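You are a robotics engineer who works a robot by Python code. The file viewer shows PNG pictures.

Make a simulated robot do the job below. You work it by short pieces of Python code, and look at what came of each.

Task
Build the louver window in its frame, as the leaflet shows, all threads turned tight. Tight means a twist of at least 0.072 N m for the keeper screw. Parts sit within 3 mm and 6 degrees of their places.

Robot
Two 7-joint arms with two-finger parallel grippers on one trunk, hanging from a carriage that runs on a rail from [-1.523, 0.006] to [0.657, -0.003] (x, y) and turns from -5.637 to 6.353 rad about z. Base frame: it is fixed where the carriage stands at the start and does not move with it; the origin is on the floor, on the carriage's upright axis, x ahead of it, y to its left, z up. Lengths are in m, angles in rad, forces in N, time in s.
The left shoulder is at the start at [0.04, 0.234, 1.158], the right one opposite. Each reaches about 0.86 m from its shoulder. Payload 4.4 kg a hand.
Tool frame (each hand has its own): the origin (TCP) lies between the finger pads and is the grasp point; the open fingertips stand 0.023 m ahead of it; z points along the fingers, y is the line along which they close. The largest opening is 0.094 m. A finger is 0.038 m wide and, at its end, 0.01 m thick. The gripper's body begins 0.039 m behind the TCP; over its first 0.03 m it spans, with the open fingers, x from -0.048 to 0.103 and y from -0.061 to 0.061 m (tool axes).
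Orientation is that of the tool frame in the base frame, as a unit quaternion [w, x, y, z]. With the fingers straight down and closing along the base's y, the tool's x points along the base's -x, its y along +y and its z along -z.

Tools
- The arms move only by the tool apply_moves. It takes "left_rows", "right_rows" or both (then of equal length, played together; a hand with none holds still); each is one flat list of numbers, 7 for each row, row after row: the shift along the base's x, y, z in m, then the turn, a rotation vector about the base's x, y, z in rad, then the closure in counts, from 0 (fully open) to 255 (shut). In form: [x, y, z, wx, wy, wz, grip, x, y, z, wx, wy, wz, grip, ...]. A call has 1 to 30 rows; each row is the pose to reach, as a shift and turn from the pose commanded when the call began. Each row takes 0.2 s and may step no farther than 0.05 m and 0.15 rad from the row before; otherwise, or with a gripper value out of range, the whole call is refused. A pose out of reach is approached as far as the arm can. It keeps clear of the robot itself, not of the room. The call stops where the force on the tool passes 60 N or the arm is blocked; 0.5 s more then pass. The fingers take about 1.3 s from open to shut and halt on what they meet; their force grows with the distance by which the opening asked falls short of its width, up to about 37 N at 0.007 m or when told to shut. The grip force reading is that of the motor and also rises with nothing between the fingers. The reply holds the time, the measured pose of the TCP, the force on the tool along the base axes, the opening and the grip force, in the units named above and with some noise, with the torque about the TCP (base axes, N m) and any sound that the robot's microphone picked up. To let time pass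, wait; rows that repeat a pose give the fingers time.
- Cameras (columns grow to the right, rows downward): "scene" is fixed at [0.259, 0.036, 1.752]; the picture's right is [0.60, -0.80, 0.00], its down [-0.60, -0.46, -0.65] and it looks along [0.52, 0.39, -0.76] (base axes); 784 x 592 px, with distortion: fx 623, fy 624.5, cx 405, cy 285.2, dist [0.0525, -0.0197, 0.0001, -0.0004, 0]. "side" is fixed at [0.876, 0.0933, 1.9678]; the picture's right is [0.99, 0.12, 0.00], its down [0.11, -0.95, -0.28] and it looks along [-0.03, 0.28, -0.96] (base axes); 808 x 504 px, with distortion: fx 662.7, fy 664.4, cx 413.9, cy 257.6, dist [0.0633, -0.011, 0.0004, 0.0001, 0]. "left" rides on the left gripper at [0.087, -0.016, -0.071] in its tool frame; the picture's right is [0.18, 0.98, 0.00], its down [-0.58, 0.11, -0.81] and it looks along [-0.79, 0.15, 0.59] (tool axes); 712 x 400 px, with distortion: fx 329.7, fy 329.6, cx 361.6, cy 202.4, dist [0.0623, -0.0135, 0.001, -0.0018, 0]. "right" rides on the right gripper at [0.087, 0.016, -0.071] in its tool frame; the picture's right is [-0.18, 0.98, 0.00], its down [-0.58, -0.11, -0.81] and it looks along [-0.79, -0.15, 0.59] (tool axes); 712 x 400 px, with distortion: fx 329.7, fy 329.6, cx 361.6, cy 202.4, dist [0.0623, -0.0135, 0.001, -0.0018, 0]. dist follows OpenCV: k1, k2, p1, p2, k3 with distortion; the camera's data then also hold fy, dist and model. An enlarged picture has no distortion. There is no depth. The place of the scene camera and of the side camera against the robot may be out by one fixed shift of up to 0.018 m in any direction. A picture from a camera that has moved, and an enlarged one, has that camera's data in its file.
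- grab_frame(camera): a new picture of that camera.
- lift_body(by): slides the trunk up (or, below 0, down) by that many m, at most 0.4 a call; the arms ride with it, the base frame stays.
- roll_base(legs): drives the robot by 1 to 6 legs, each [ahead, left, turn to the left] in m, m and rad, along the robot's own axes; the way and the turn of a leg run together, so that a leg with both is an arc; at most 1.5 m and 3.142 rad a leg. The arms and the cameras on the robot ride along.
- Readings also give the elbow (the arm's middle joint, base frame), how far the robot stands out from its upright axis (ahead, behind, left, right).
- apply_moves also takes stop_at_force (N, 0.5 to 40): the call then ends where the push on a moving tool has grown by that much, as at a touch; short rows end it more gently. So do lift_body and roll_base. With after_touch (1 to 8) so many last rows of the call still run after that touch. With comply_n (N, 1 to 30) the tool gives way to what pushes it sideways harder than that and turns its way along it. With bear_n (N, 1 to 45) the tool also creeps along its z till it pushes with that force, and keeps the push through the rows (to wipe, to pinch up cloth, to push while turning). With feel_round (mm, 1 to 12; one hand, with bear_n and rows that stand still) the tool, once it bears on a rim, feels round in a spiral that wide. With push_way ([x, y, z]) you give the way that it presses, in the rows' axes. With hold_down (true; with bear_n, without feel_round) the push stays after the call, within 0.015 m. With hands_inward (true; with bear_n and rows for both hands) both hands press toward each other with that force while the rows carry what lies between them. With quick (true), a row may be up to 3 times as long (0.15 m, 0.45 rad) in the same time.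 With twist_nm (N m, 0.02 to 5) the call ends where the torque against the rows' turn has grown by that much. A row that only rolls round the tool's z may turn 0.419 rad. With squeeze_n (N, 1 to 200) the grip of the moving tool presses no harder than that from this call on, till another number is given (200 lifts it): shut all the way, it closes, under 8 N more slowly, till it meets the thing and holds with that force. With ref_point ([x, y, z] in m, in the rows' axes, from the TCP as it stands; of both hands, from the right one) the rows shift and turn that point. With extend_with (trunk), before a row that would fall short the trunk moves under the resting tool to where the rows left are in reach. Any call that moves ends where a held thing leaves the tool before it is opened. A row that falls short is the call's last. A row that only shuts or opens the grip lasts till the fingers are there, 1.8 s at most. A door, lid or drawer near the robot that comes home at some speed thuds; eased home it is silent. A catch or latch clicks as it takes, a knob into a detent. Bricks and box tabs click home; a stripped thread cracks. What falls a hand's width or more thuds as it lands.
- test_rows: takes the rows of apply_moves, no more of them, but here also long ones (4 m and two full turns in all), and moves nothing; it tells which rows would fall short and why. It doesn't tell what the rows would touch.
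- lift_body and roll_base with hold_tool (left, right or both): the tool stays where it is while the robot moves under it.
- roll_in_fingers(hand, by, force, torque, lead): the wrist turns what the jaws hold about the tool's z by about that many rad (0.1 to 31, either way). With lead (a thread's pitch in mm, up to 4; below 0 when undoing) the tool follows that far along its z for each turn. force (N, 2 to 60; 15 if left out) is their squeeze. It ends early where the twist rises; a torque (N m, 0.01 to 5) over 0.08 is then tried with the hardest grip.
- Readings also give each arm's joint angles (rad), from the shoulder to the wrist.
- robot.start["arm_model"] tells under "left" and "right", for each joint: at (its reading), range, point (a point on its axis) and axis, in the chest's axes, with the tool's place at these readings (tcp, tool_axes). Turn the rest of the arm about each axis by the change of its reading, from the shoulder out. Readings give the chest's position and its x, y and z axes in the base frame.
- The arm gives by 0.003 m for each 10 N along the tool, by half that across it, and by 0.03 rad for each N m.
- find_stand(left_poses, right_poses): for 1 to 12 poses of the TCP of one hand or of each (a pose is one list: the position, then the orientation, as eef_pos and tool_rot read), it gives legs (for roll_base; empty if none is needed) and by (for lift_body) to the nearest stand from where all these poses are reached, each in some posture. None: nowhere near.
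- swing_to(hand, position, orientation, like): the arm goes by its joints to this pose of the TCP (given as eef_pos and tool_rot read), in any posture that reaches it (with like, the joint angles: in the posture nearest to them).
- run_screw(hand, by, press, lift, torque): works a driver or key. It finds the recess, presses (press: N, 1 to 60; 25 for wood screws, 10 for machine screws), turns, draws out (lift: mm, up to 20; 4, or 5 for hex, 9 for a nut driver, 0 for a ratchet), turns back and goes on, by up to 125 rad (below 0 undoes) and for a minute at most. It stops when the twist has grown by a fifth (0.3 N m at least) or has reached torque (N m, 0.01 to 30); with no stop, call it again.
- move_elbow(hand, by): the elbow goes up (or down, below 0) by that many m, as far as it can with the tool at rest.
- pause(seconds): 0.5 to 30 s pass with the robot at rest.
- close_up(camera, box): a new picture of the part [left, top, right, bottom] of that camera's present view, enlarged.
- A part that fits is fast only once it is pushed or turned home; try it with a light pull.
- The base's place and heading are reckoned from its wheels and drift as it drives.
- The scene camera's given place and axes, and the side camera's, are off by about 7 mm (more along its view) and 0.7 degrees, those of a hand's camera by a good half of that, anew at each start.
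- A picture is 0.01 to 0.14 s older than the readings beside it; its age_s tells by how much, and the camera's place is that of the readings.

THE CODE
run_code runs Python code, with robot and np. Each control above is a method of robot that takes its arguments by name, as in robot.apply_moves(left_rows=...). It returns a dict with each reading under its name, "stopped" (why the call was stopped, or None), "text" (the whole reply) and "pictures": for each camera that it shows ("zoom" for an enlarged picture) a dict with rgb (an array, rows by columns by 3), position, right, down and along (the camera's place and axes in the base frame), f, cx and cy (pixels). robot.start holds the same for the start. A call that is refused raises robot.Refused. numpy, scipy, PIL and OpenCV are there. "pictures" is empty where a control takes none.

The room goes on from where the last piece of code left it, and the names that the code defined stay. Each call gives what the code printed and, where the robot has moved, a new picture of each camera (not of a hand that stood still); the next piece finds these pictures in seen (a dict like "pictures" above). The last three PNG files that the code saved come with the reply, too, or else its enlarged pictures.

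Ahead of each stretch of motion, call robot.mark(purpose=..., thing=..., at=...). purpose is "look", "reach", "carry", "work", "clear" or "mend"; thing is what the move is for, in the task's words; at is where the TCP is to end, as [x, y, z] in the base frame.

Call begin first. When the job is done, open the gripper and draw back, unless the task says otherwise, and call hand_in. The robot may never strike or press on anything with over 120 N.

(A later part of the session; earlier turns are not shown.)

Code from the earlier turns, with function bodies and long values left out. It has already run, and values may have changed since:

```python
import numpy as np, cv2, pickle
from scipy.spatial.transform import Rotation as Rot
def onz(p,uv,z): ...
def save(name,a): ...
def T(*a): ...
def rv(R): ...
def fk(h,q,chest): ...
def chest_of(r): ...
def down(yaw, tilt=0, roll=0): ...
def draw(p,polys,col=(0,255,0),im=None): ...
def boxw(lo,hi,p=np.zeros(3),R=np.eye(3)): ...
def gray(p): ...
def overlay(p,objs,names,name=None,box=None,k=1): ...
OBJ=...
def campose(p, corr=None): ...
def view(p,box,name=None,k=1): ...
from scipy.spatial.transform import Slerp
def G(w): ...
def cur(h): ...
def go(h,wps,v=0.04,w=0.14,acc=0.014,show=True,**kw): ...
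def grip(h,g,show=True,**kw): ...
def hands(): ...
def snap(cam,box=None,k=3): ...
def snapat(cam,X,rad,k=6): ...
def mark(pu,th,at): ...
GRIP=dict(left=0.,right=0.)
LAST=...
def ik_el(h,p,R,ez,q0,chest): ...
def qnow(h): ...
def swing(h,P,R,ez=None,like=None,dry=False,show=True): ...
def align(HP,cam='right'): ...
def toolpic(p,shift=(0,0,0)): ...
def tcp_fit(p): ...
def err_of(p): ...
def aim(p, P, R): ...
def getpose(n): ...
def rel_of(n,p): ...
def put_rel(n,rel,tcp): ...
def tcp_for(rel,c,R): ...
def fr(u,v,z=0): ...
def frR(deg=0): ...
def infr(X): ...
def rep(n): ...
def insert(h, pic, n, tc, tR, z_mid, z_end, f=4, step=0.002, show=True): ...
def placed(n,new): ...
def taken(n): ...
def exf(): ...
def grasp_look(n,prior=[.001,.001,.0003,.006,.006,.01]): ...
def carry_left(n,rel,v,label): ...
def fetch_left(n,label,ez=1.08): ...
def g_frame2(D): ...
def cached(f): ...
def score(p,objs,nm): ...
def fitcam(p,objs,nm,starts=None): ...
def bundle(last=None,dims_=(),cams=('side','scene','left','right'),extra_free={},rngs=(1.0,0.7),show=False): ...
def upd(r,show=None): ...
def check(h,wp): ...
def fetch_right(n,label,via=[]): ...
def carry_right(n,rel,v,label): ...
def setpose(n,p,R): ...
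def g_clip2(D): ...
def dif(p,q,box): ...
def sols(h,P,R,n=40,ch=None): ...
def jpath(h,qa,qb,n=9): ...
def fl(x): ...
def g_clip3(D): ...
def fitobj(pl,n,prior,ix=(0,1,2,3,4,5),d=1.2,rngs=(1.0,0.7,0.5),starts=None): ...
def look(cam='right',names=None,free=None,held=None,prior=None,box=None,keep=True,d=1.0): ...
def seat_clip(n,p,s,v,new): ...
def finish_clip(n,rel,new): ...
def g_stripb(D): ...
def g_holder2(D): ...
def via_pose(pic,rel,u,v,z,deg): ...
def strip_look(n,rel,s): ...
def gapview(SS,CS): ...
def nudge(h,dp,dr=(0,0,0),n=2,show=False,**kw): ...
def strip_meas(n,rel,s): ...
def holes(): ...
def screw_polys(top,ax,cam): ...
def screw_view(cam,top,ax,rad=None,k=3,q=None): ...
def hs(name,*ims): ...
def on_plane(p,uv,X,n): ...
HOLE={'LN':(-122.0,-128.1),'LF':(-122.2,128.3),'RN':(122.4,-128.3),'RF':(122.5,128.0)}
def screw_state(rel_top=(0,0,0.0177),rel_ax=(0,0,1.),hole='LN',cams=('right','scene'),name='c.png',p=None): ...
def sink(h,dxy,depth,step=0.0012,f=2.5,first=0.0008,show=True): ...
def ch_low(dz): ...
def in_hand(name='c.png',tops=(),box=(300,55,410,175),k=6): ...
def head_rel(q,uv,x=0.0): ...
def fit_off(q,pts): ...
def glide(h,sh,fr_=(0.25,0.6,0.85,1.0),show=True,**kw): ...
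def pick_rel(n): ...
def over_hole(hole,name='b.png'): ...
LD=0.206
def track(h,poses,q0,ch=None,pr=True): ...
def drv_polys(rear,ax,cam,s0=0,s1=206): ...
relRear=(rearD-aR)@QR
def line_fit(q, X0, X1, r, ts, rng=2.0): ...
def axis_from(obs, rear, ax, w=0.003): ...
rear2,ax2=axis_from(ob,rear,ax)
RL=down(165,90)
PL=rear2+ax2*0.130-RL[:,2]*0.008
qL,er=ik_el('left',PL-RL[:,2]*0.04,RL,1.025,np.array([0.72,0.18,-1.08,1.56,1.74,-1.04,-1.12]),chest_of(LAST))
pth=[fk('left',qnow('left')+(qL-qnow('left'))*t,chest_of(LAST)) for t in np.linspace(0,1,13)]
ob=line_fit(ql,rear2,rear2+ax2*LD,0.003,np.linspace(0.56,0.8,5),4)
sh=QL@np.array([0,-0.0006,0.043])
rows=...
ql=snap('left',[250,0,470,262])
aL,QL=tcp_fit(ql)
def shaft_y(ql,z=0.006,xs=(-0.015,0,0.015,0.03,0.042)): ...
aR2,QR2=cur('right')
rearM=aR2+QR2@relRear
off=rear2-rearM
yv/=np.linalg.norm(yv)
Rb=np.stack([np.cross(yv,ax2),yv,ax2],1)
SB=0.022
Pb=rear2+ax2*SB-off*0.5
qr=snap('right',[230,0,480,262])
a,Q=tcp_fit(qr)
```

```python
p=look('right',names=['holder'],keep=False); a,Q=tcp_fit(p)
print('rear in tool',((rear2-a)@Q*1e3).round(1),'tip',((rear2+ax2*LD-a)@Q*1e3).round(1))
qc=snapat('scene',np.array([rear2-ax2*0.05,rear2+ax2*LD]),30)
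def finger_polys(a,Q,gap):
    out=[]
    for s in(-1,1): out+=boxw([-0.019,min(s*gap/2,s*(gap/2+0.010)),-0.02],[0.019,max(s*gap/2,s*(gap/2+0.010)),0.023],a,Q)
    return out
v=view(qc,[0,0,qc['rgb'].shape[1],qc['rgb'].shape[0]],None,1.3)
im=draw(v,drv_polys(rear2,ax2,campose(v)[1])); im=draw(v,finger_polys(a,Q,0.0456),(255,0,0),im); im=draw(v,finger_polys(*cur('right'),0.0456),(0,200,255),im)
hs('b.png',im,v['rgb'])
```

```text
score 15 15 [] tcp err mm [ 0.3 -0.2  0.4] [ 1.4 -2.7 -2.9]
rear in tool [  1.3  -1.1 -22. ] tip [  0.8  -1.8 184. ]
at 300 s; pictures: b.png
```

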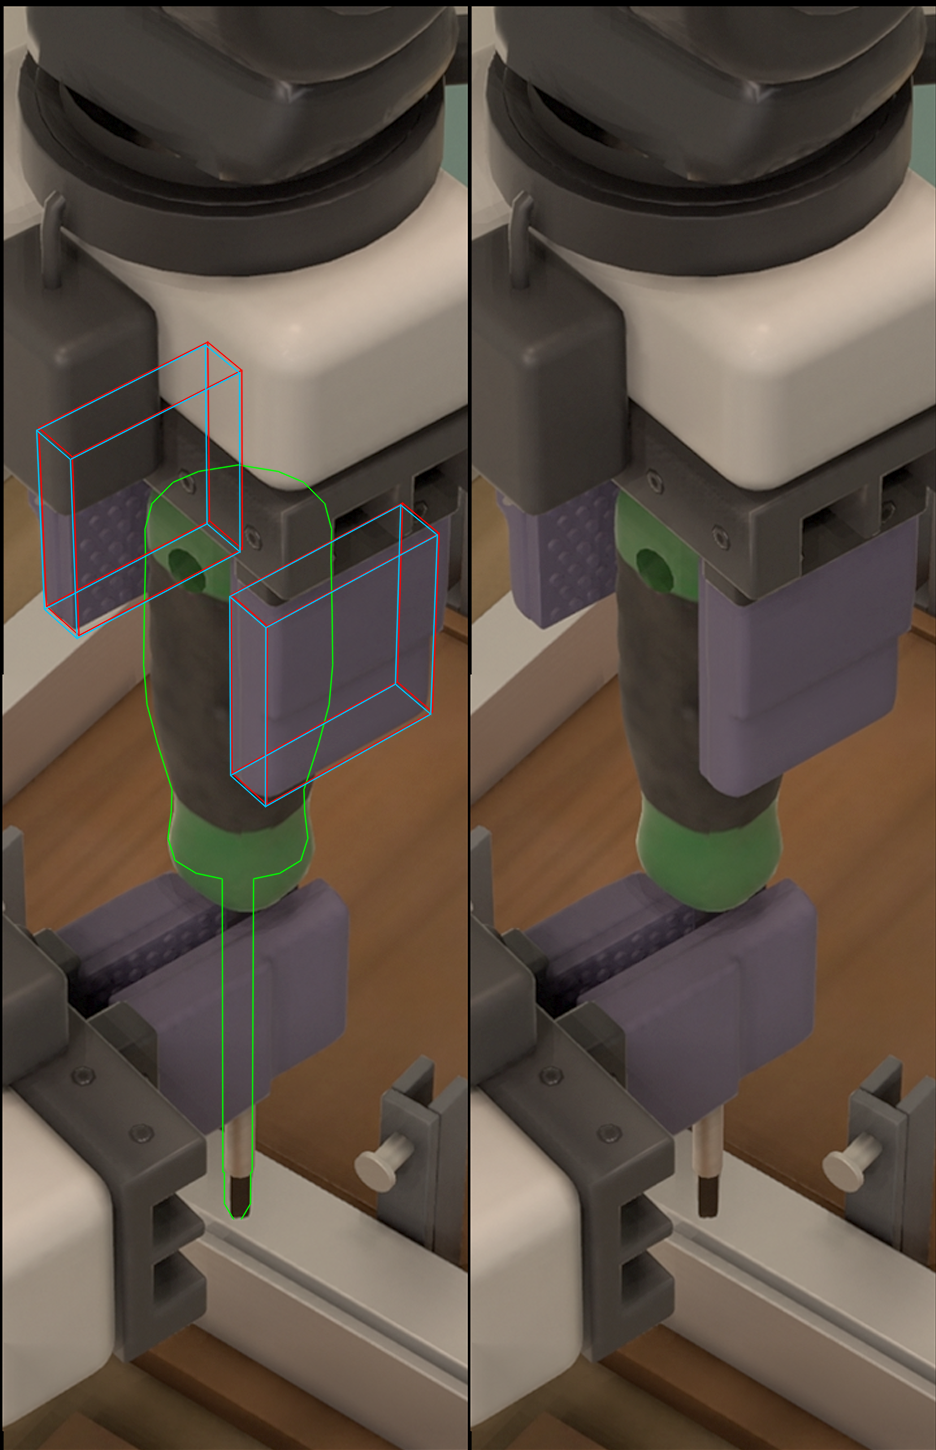

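```python
nudge('right',Q@np.array([0.0010,-0.0005,0]),n=1)
grip('right',255,squeeze_n=200); print(LAST['left_force'])
assert 0.028<LAST['right_finger_gap']<0.036
behindP,behindR=cur('right')
LP,LR=cur('left'); Lback=LP-LR[:,2]*0.15+[0,-0.025,0]
mark('clear','screwdriver',Lback)
grip('left',G(0.022),show=False)
go('left',[(LP-LR[:,2]*0.05,None,None,0.02),(Lback,None,None)])
def drv_measure(guess=None,cams=('scene','side'),name='b.png',tss=None):
    a,Q=cur('right'); r0,x0=(a+Q@RELD[0],Q@RELD[1]) if guess is None else guess; ob=[]; qs_=[]
    for c in cams:
        q=snapat(c,np.array([r0+x0*0.05,r0+x0*LD]),16); qs_.append(q)
        o=line_fit(q,r0,r0+x0*LD,0.003,(tss or {}).get(c,np.linspace(0.62,0.91,6)),3); print(c,[(round(float(x[2]),1),round(float(x[1]),1)) for x in o]); ob+=[(q,x[0]) for x in o]
    return qs_,ob,r0,x0
RELD=(np.array([0,0,-0.022]),np.array([0,0,1.]))
qs_,ob,r0,x0=drv_measure()
qr=snap('right',[230,0,480,262]); a,Q=tcp_fit(qr)
hs('b.png',*[draw(q,drv_polys(r0,x0,campose(q)[1])) for q in qs_],draw(qr,drv_polys(a-Q[:,2]*SB,Q[:,2],campose(qr)[1])))
```

```text
R t 301.7 p [0.7782 0.4228 1.1452] yaw -15.06 z [-0.004 -0.012 -1.   ] F [-0.5, -0.2, 0.2] M [0.03, -0.04, -0.01] gap 0.0327 gf 37.0 q [ 1.61  0.64 -1.46  2.08  1.68 -1.67  0.11] el [1.1  0.35 1.27]
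  stopped: None {'right_mean force': [0.1, -0.08, 0.13]}
[-0.3, 0.9, 0.3]
L t 304.3 p [0.6289 0.4369 1.0361] yaw -142.32 z [ 0.968 -0.253 -0.002] F [0.4, -0.4, -0.4] M [-0.01, 0.04, -0.01] gap 0.022 gf 0.2 q [ 0.77  0.66 -1.1   1.78  2.49 -0.86 -1.51] el [0.22 0.28 1.04]
scene [(-1.4, 2.7), (-1.3, 3.2), (-1.2, 3.2), (-1.1, 3.2), (-1.1, 2.8), (-1.1, 1.9)]
side [(3.0, 1.1), (-3.0, 2.7), (-3.0, 2.6), (-3.0, 2.6), (-3.0, 1.4), (-3.0, 1.3)]
at 304 s; pictures: scene, right, left, side, b.png
```

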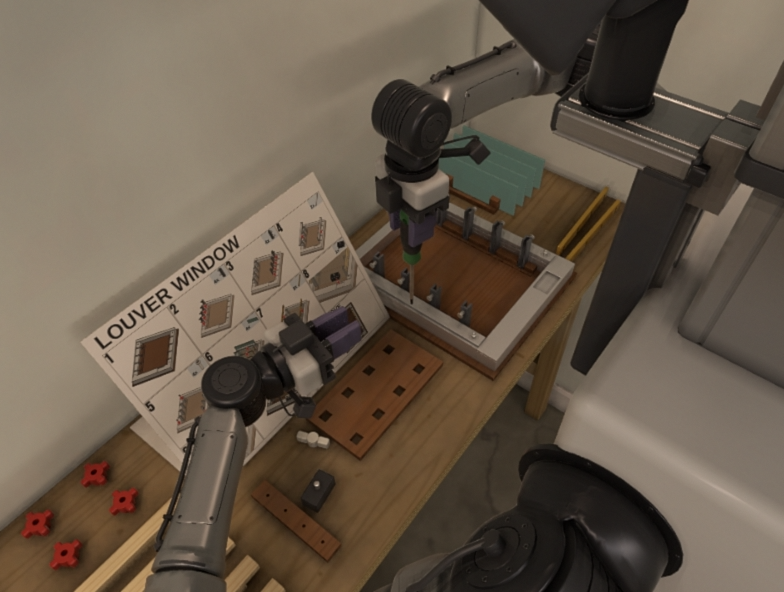

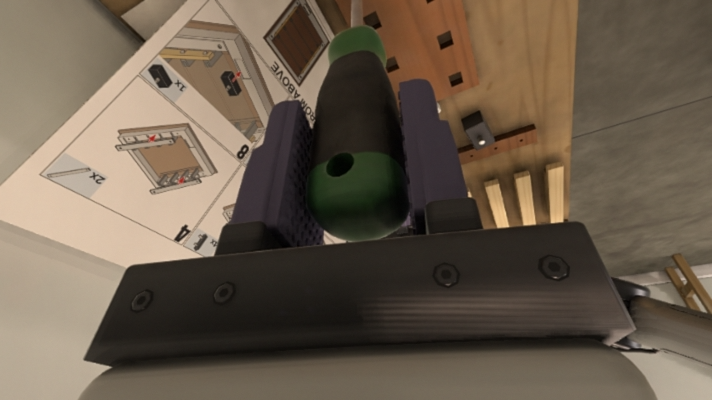

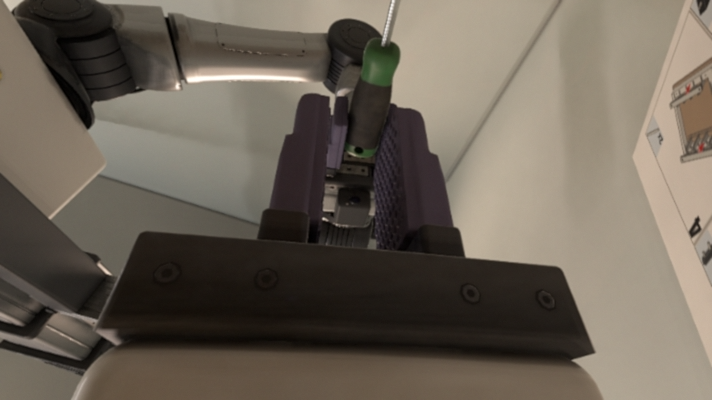

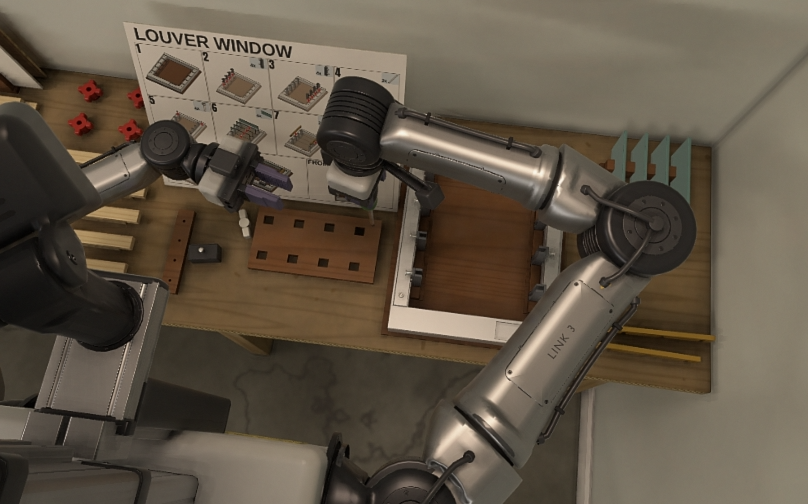

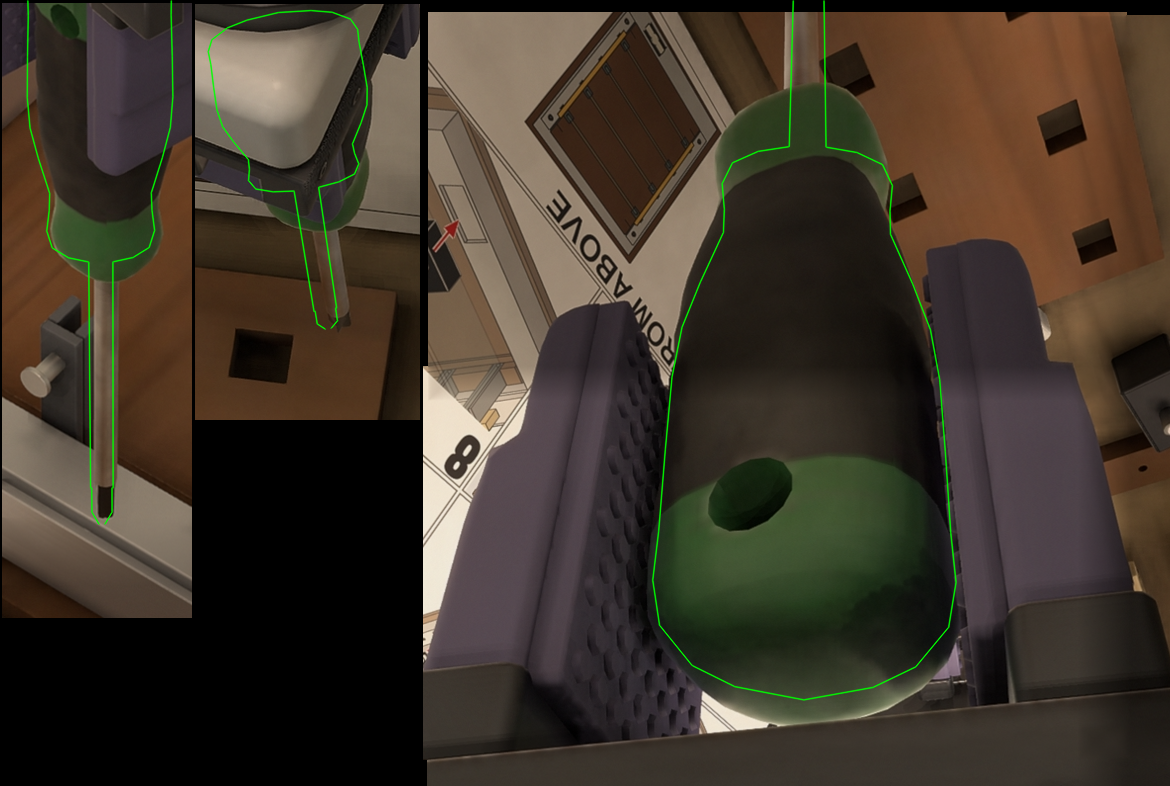

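```python
a,Q=cur('right'); qs2=qs_[1]; qc2=qs_[0]
tp=T(qc2,(105,517),qs2,(340-195,328))[0]; relT=(tp-a)@Q; print('tip in tool (readings)',relT*1e3)
relT[2]=0.184
RELD=(np.array([0.0005,0,-0.022]),(relT-np.array([0.0005,0,-0.022]))/np.linalg.norm(relT-np.array([0.0005,0,-0.022])))
Rd=down(-15); Ph=fr(*HOLE['LN'],11.5+8)-Rd@relT
wp=[(Ph+[0,0,0.05],Rd,None,0.035),(Ph,Rd,None,0,0.015)]
check('right',wp)
mark('carry','screwdriver',Ph)
go('right',wp)
def tip_view(hole,z=11.5,cams=('scene','side'),name='b.png',k=2.5):
    a,Q=cur('right'); r0,x0=a+Q@RELD[0],Q@RELD[1]; top=fr(*HOLE[hole],z); ims=[]; vs=[]
    for c in cams:
        q=snapat(c,np.array([top,top+[0,0,0.04]]),16); v=view(q,[0,0,q['rgb'].shape[1],q['rgb'].shape[0]],None,k); vs.append(v)
        im=draw(v,drv_polys(r0,x0,campose(v)[1],104.1)); im=draw(v,screw_polys(top,[0,0,1.],campose(v)[1])[:3],(255,0,0),im); ims+=[im,v['rgb']]
    hs(name,*ims); print([v['rgb'].shape for v in vs]); return vs,r0,x0
vs,r0,x0=tip_view('LN',k=2.2)
```

```text
tip in tool (readings) [  2.1812  -1.0767 183.9213]
R t 306.4 p [0.8359 0.3314 1.0845] yaw -14.95 z [ 0.002 -0.002 -1.   ] F [-0.3, 0.2, -0.9] M [-0.01, -0.02, -0.05] gap 0.0327 gf 36.6 q [ 1.51  0.87 -1.54  2.43  1.54 -1.59  0.23] el [1.16 0.29 1.24]
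[(620, 448, 3), (501, 422, 3)]
at 306 s; pictures: scene, right, left, side, b.png
```

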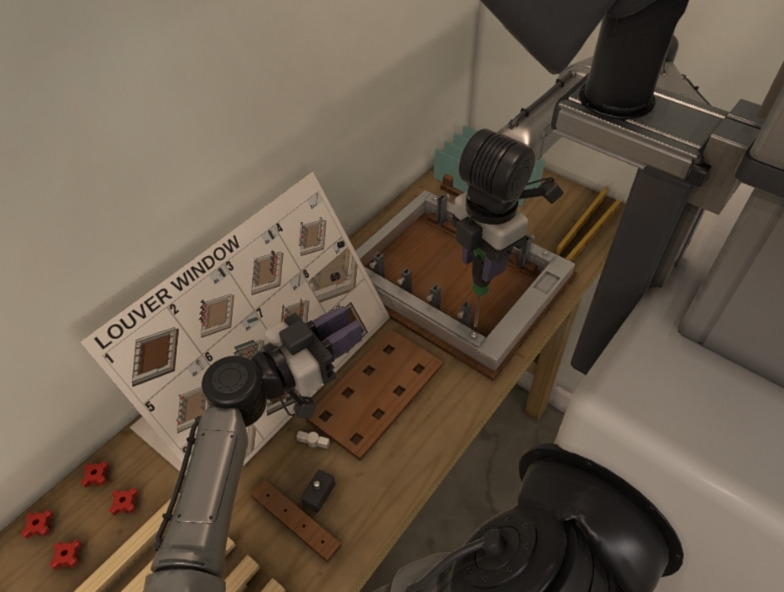

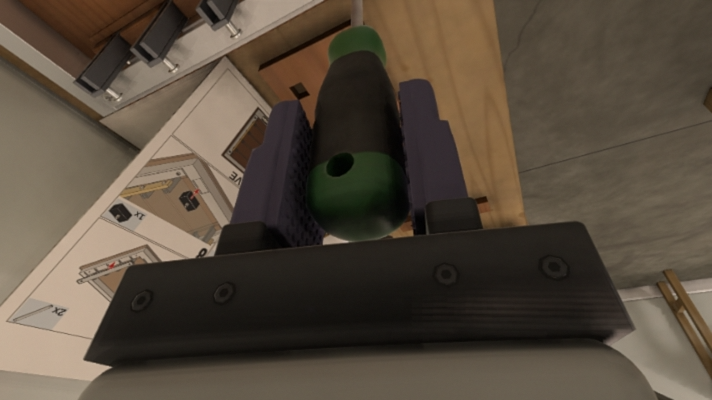

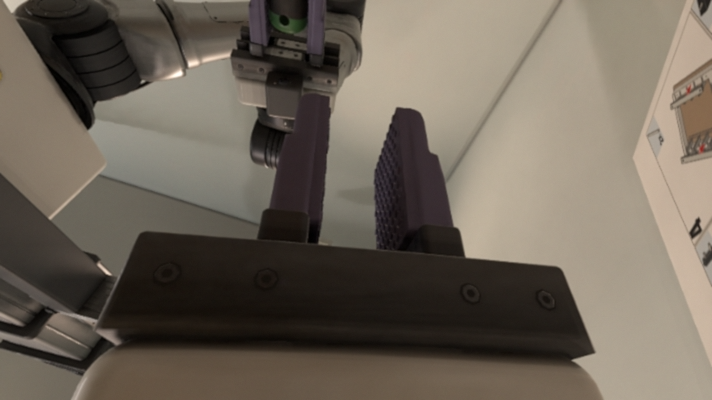

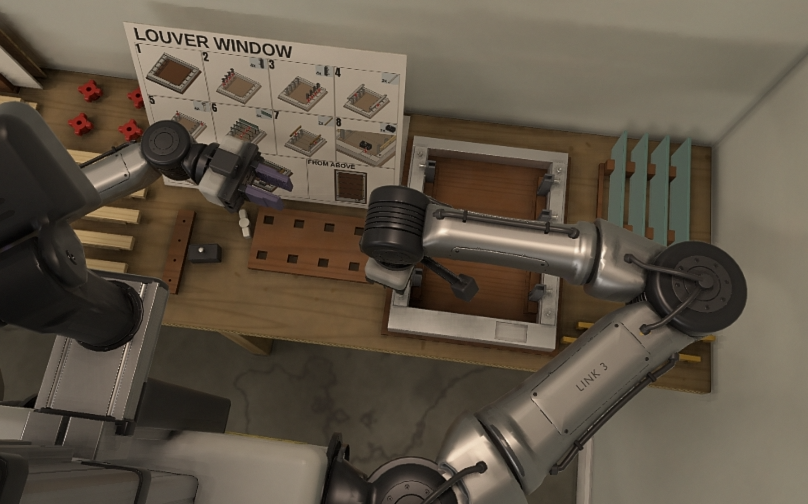

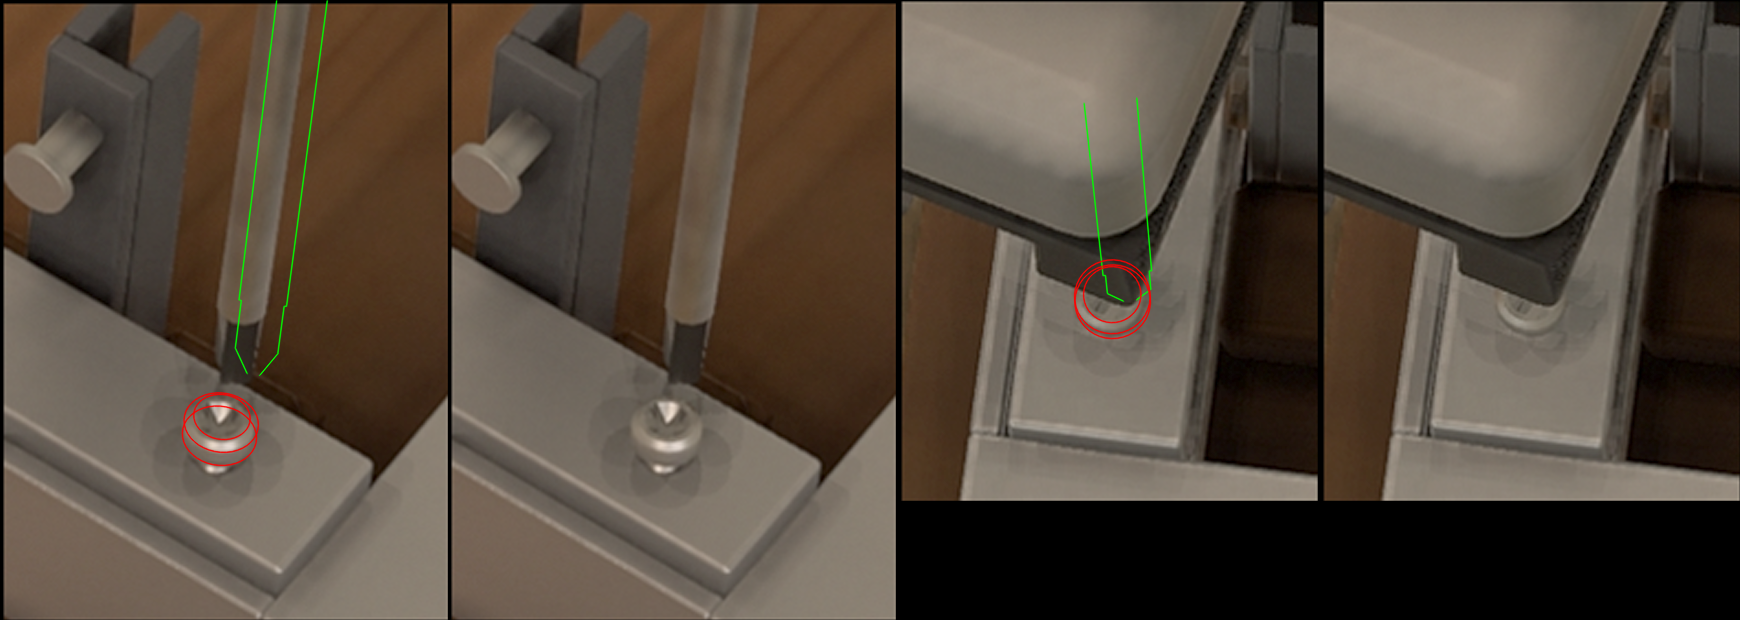

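```python
p=look('right',names=['frame','holder','L2','L3','L4','kL']); a,Q=tcp_fit(p)
zt=(a+Q@relT)[2]; t1=onz(vs[0],(233,384),zt); print('tip by scene',infr(t1),'by hand fit',infr(a+Q@relT),'rel',(t1-a)@Q*1e3, 'tool z',Q[:,2])
print('head',infr(onz(vs[0],(219,416),fr(0,0,11.5)[2])))
o=line_fit(p,a+Q@[0,0,0.118],a+Q@[0,0,0.134],0.003,[0,0.5,1],3); print([((on_plane(p,x[0],a+Q[:,0]*0.001,Q[:,0])-a)@Q*1e3).round(1) for x in o])
overlay(p,OBJ,['frame','holder','L2','L3','L4','kL'],'c.png',[100,0,1400,400],1.3);
```

```text
score 174 82 [] tcp err mm [-1.1  0.8 -0. ] [-0.8 -0.6 -3.6]
tip by scene [-122.206  -129.229    19.4916] by hand fit [-120.3087 -129.7464   19.4916] rel [  0.2147  -1.0901 183.9939] tool z [ 0.0023 -0.0031 -1.    ]
head [-122.134 -127.816   11.5  ]
[array([  1. ,  -1.2, 116.4]), array([  1. ,  -1.2, 124.2]), array([  1. ,   1.5, 130.9])]
at 306 s; pictures: c.png
```

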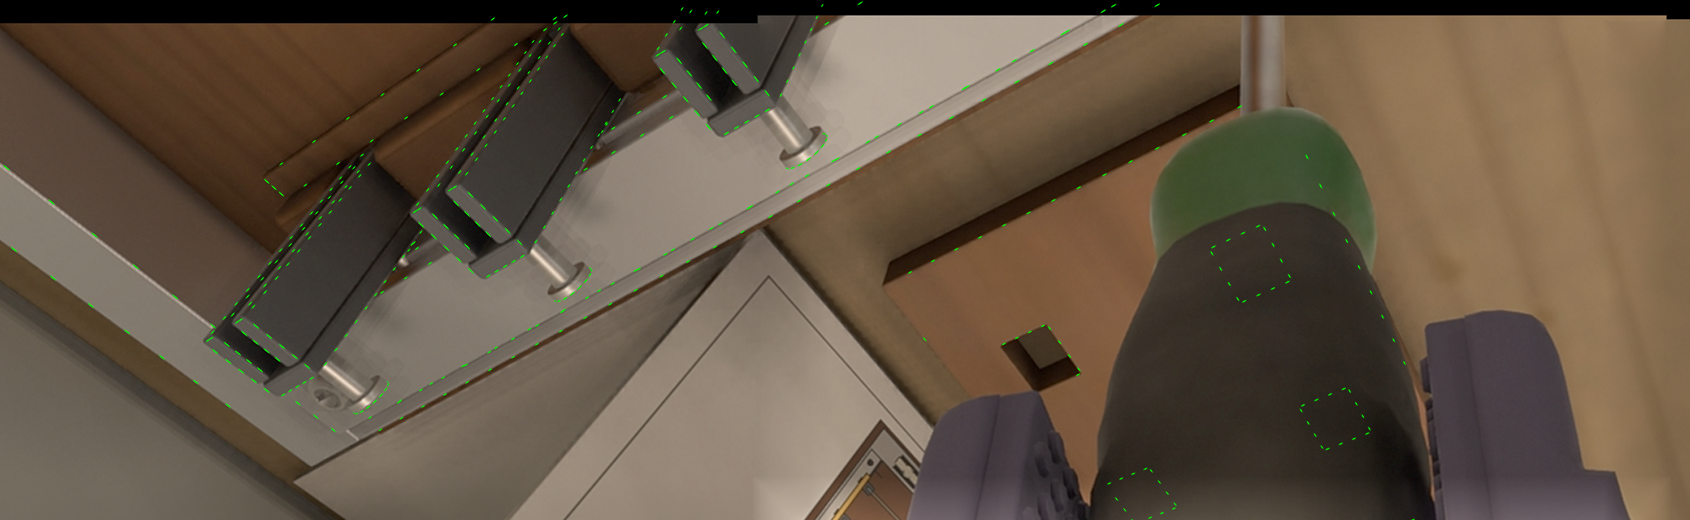

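```python
relT=np.array([0.0004,-0.0013,0.184]); RELD=(np.array([0.0002,-0.0002,-0.022]),(relT-np.array([0.0002,-0.0002,-0.022]))/0.206)
nudge('right',[0.0,0.0012,-0.002],n=1,show=True)
mark('work','keeper screw',cur('right')[0]-[0,0,0.012])
t0=LAST['time_s']
r=robot.run_screw(hand='right',by=60,press=10,lift=4,torque=0.15); upd(r,'right'); print(r['text']); print(LAST['time_s']-t0)
vs,r0,x0=tip_view('LN',z=7.9,k=2.2)
```

```text
R t 306.8 p [0.8366 0.334  1.0824] yaw -15.06 z [ 0.001 -0.004 -1.   ] F [0.7, 0.7, -0.5] M [-0.03, 0.0, 0.0] gap 0.0327 gf 36.7 q [ 1.51  0.87 -1.55  2.43  1.53 -1.59  0.23] el [1.16 0.29 1.24]
R t 362.4 p [0.8344 0.332  1.0772] yaw -126.67 z [ 0.003  0.008 -1.   ] F [-0.2, 0.1, -0.3] M [0.02, -0.03, -0.01] gap 0.0326 gf 37.1 q [ 1.18  0.83 -1.21  2.44  1.44 -1.81  2.16] el [1.15 0.28 1.17]
  stopped: None {'turned': 13.073}
time_s: 362.4
left_eef_pos: [0.6301, 0.4375, 1.0372]
left_tool_rot: [0.701, 0.09, 0.702, -0.092]
left_force: [-0.2, -0.7, 0.6]
left_ft_torque: [0.0, 0.02, 0.0]
left_finger_gap: 0.022
left_gripper_force: 0.1
left_joint angles: [0.766, 0.656, -1.107, 1.768, 2.499, -0.857, -1.527]
left_elbow: [0.2171, 0.274, 1.0445]
right_eef_pos: [0.8344, 0.332, 1.0772]
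right_tool_rot: [0.003, -0.449, 0.894, 0.003]
right_force: [-0.2, 0.1, -0.3]
right_ft_torque: [0.02, -0.03, -0.01]
right_finger_gap: 0.0326
right_gripper_force: 37.1
right_joint angles: [1.175, 0.829, -1.206, 2.436, 1.436, -1.813, 2.161]
right_elbow: [1.1495, 0.2841, 1.1691]
trunk travel left (down, up): [-0.475, 0.295]
robot x, y, heading: [0.6507, -0.0039, 1.55]
stands out: [0.526, 0.094, 0.521, 0.566]
chest position: [0.6528, -0.0028, 1.262]
chest axes: [[0.0203, 0.9998, -0.0001], [-0.9998, 0.0203, -0.0001], [-0.0001, 0.0001, 1.0]]
turned: 13.073
55.599999999999966
[(607, 448, 3), (488, 422, 3)]
at 362 s; pictures: scene, right, left, side, b.png
```

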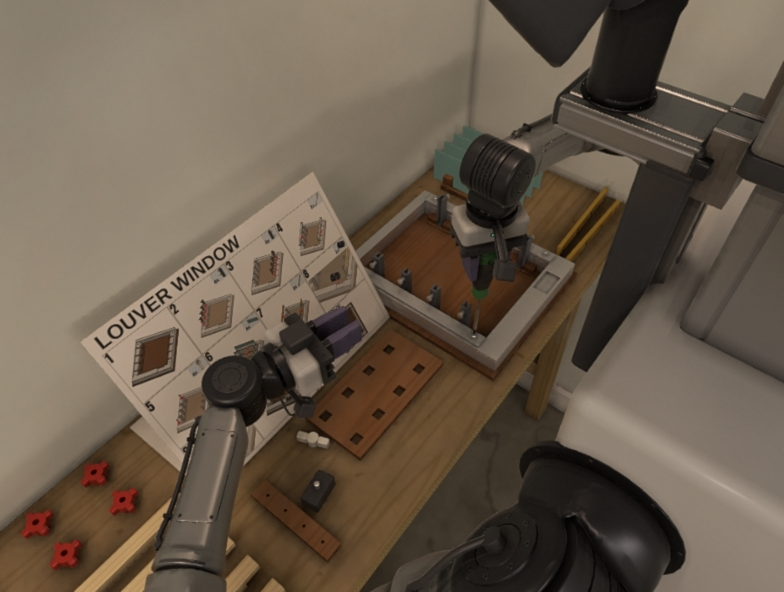

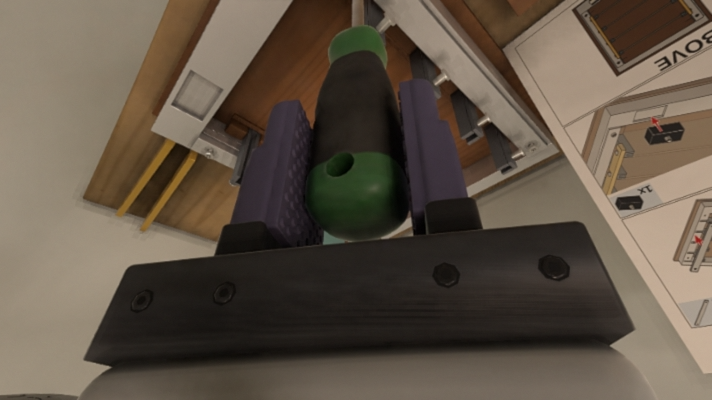

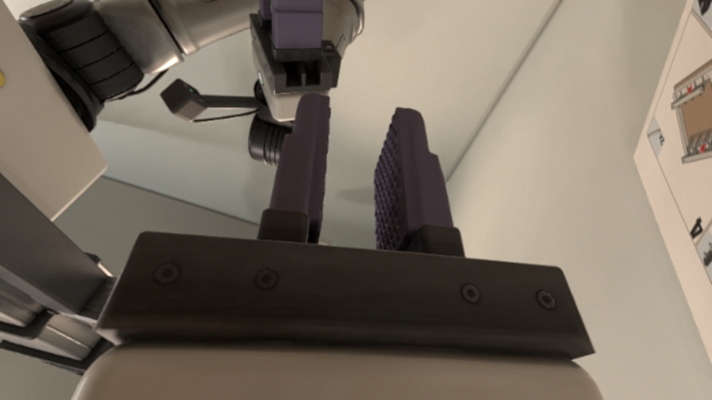

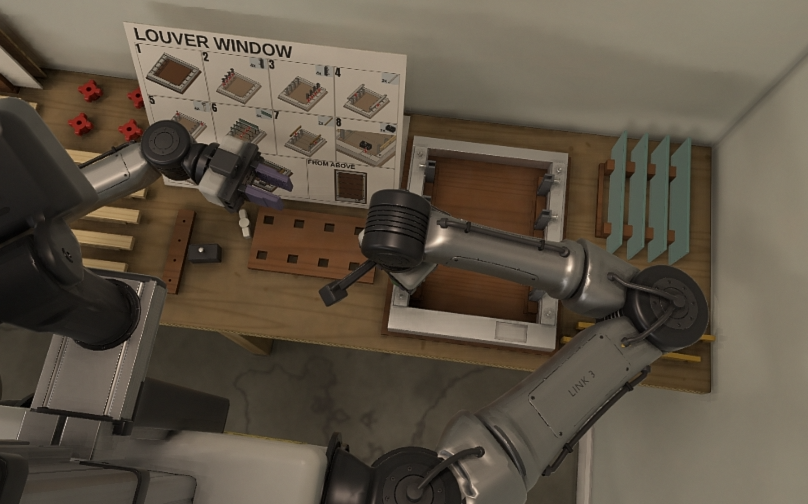

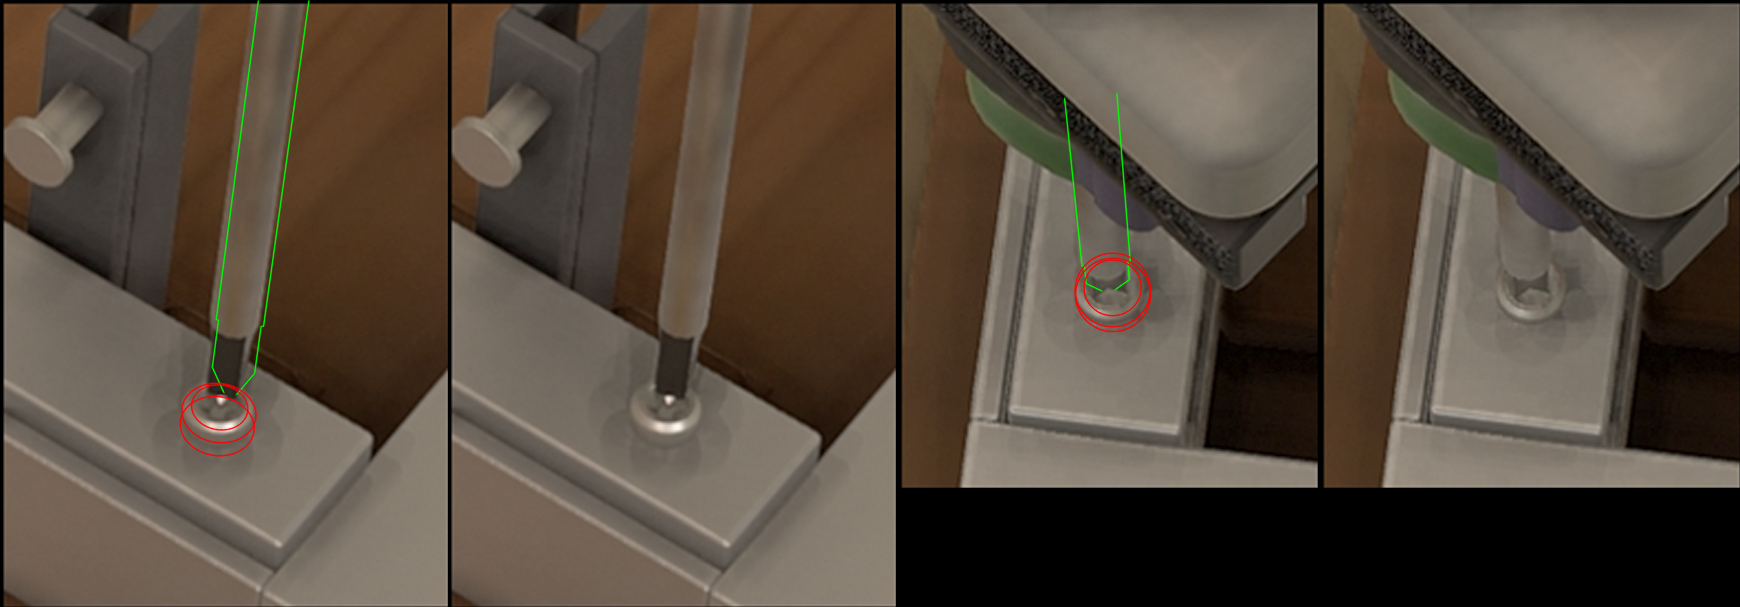

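```python
t0=LAST['time_s']
r=robot.run_screw(hand='right',by=60,press=10,lift=4,torque=0.15); upd(r,'right'); print({k:v for k,v in r.items() if k not in robot.start and k not in('text','pictures')}); print(LAST['time_s']-t0)
vs,r0,x0=tip_view('LN',z=7.9,k=2.2)
```

```text
R t 411.8 p [0.8363 0.3336 1.0706] yaw -19.34 z [-0.012  0.    -1.   ] F [-0.1, 0.4, -0.3] M [-0.05, 0.04, 0.0] gap 0.0323 gf 37.0 q [ 1.22  0.86 -1.28  2.43  1.44 -1.74  0.27] el [1.16 0.28 1.18]
  stopped: the twist has grown {'turned': 14.224}
{'turned': 14.224}
49.400000000000034
[(607, 448, 3), (488, 422, 3)]
at 412 s; pictures: scene, right, left, side, b.png
```

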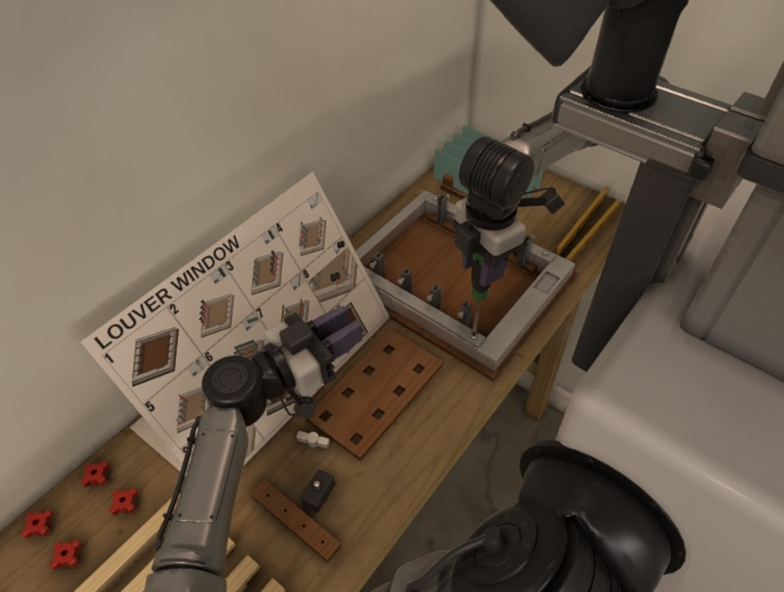

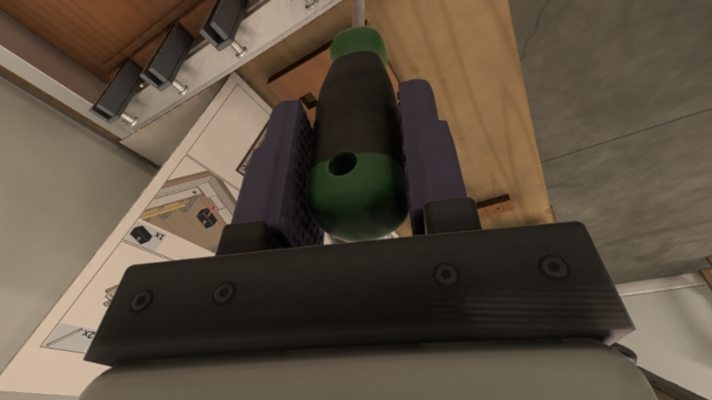

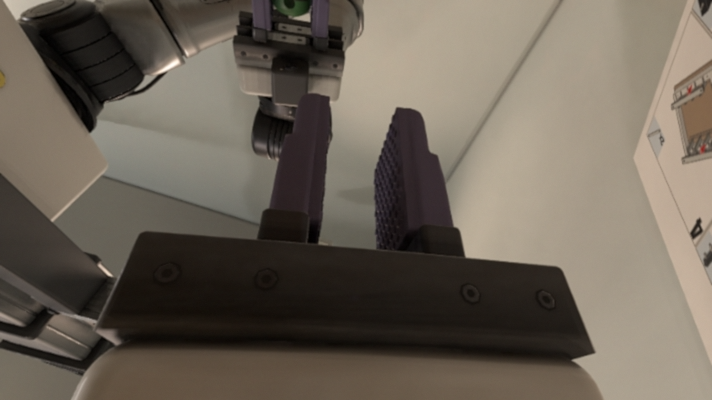

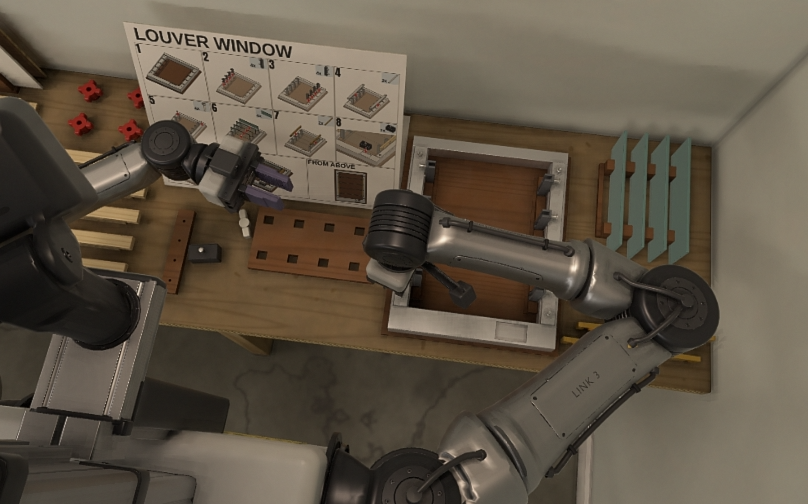

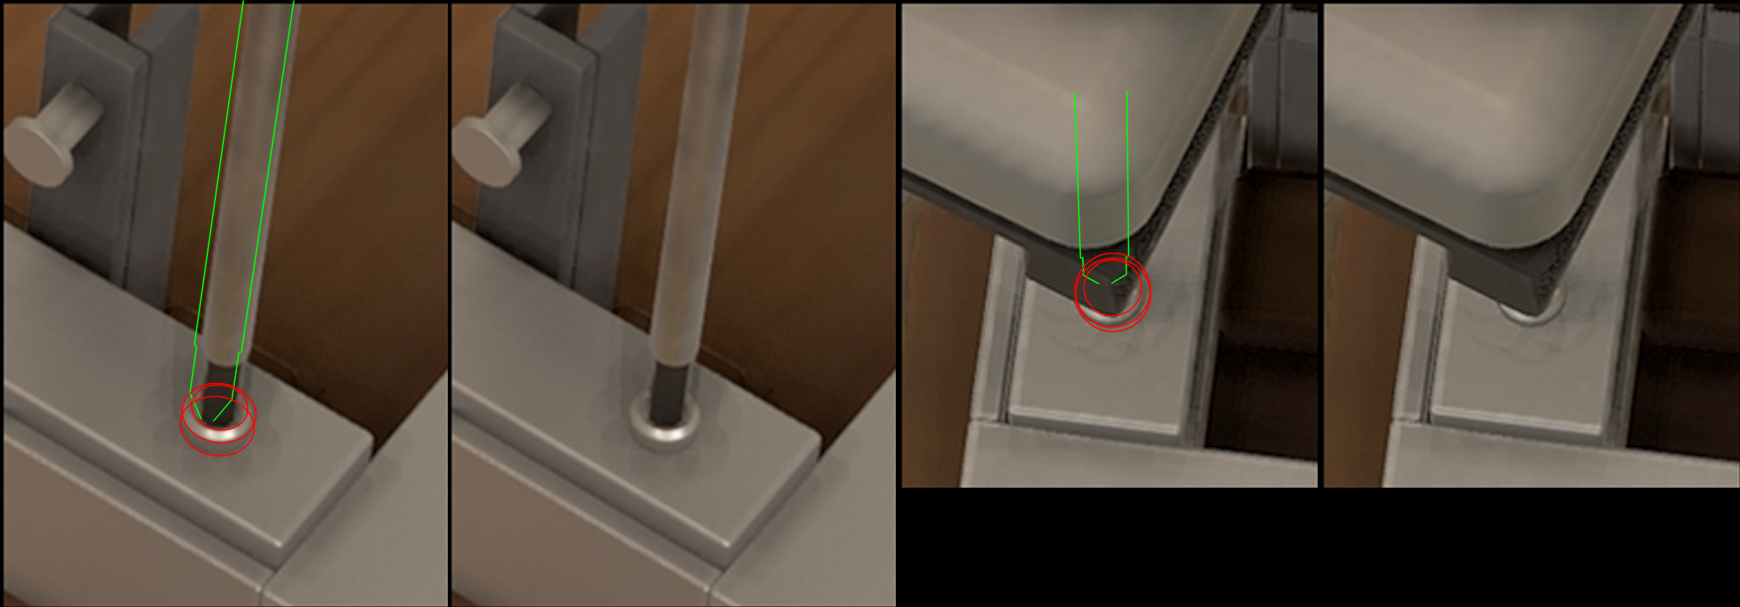

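```python
def twist_check(nm=0.12,step=0.03,n=10):
    p0,R0=cur('right'); rows=[0,0,0,0,0,0,255.]*3
    for i in range(n): rows+=[0,0,0,*[float(x) for x in R0[:,2]*step*(i+1)],255.]
    r=upd(robot.apply_moves(right_rows=rows,bear_n=10,twist_nm=nm),'right')
    print('rolled',rv(cur('right')[1]@R0.T)@R0[:,2]); return r
r=twist_check()
```

```text
R t 413.8 p [0.8375 0.3347 1.072 ] yaw -24.96 z [-0.017 -0.002 -1.   ] F [-0.6, -1.0, 0.3] M [-0.06, 0.03, 0.01] gap 0.0323 gf 37.3 q [ 1.22  0.86 -1.28  2.43  1.44 -1.74  0.36] el [1.16 0.28 1.18]
  stopped: stopped in row 8 (right hand): the torque grew by the amount asked {}
rolled 0.0980871174077821
at 414 s; pictures: scene, right, side
```

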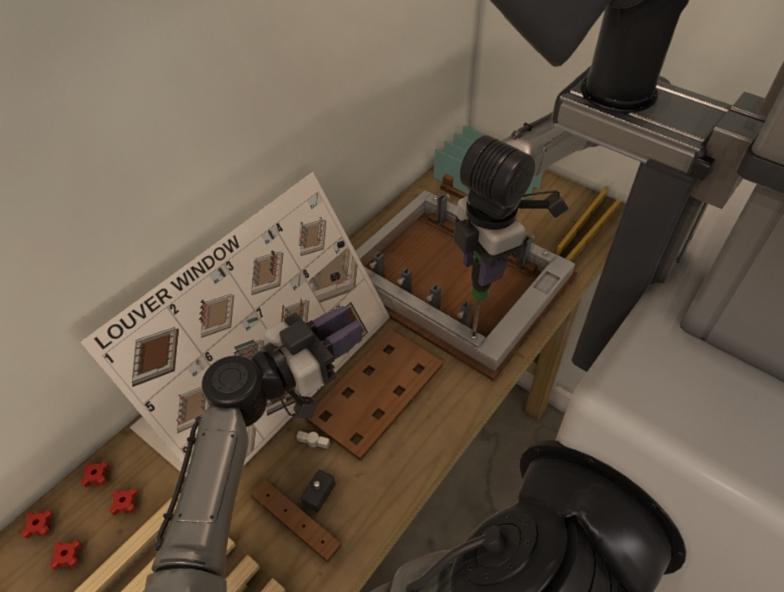

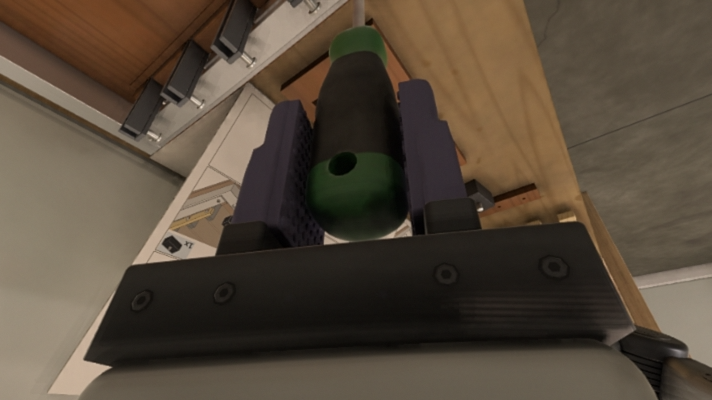

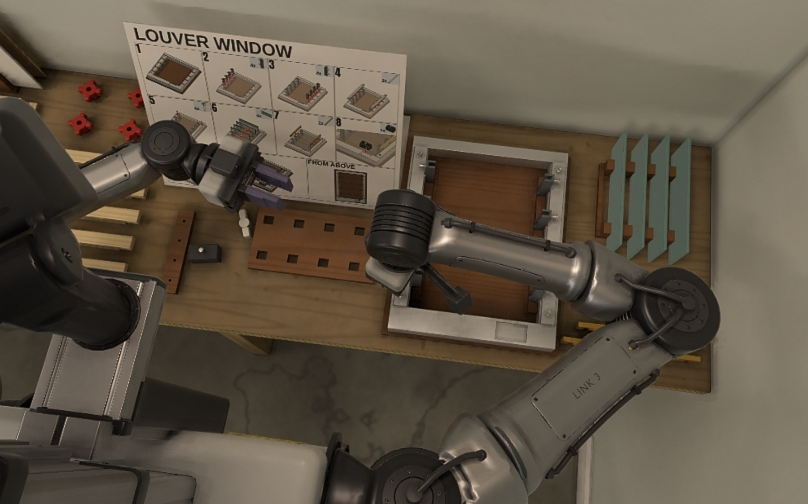

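```python
p0,R0=cur('right')
Rd=down(-25); Ph=fr(*HOLE['RN'],11.5+7)-Rd@relT
wp=[(p0+[0,0,0.028],None,None,0.015,0.012),(Ph+[0,0,0.018],Rd,None,0.015),(Ph,Rd,None,0,0.01)]
check('right',wp)
mark('carry','screwdriver',Ph)
go('right',wp)
vs,r0,x0=tip_view('RN',k=2.2)
p=look('right'); a,Q=tcp_fit(p); print('tip by hand fit',infr(a+Q@relT),Q[:,2])
```

```text
R t 416.7 p [1.079  0.3304 1.0833] yaw -24.71 z [-0.004 -0.001 -1.   ] F [-0.3, -0.1, -1.2] M [-0.03, -0.01, 0.01] gap 0.0323 gf 36.9 q [ 1.1   1.56 -1.16  2.27  1.53 -1.53 -0.45] el [1.26 0.06 1.26]
[(633, 475, 3), (488, 488, 3)]
score 264 158 [] tcp err mm [ 2.  -0.1 -1.6] [-0.5 -1.  -4. ]
tip by hand fit [ 123.318  -129.5704   16.6836] [-0.0034 -0.0016 -1.    ]
at 417 s; pictures: scene, right, left, side, b.png
```

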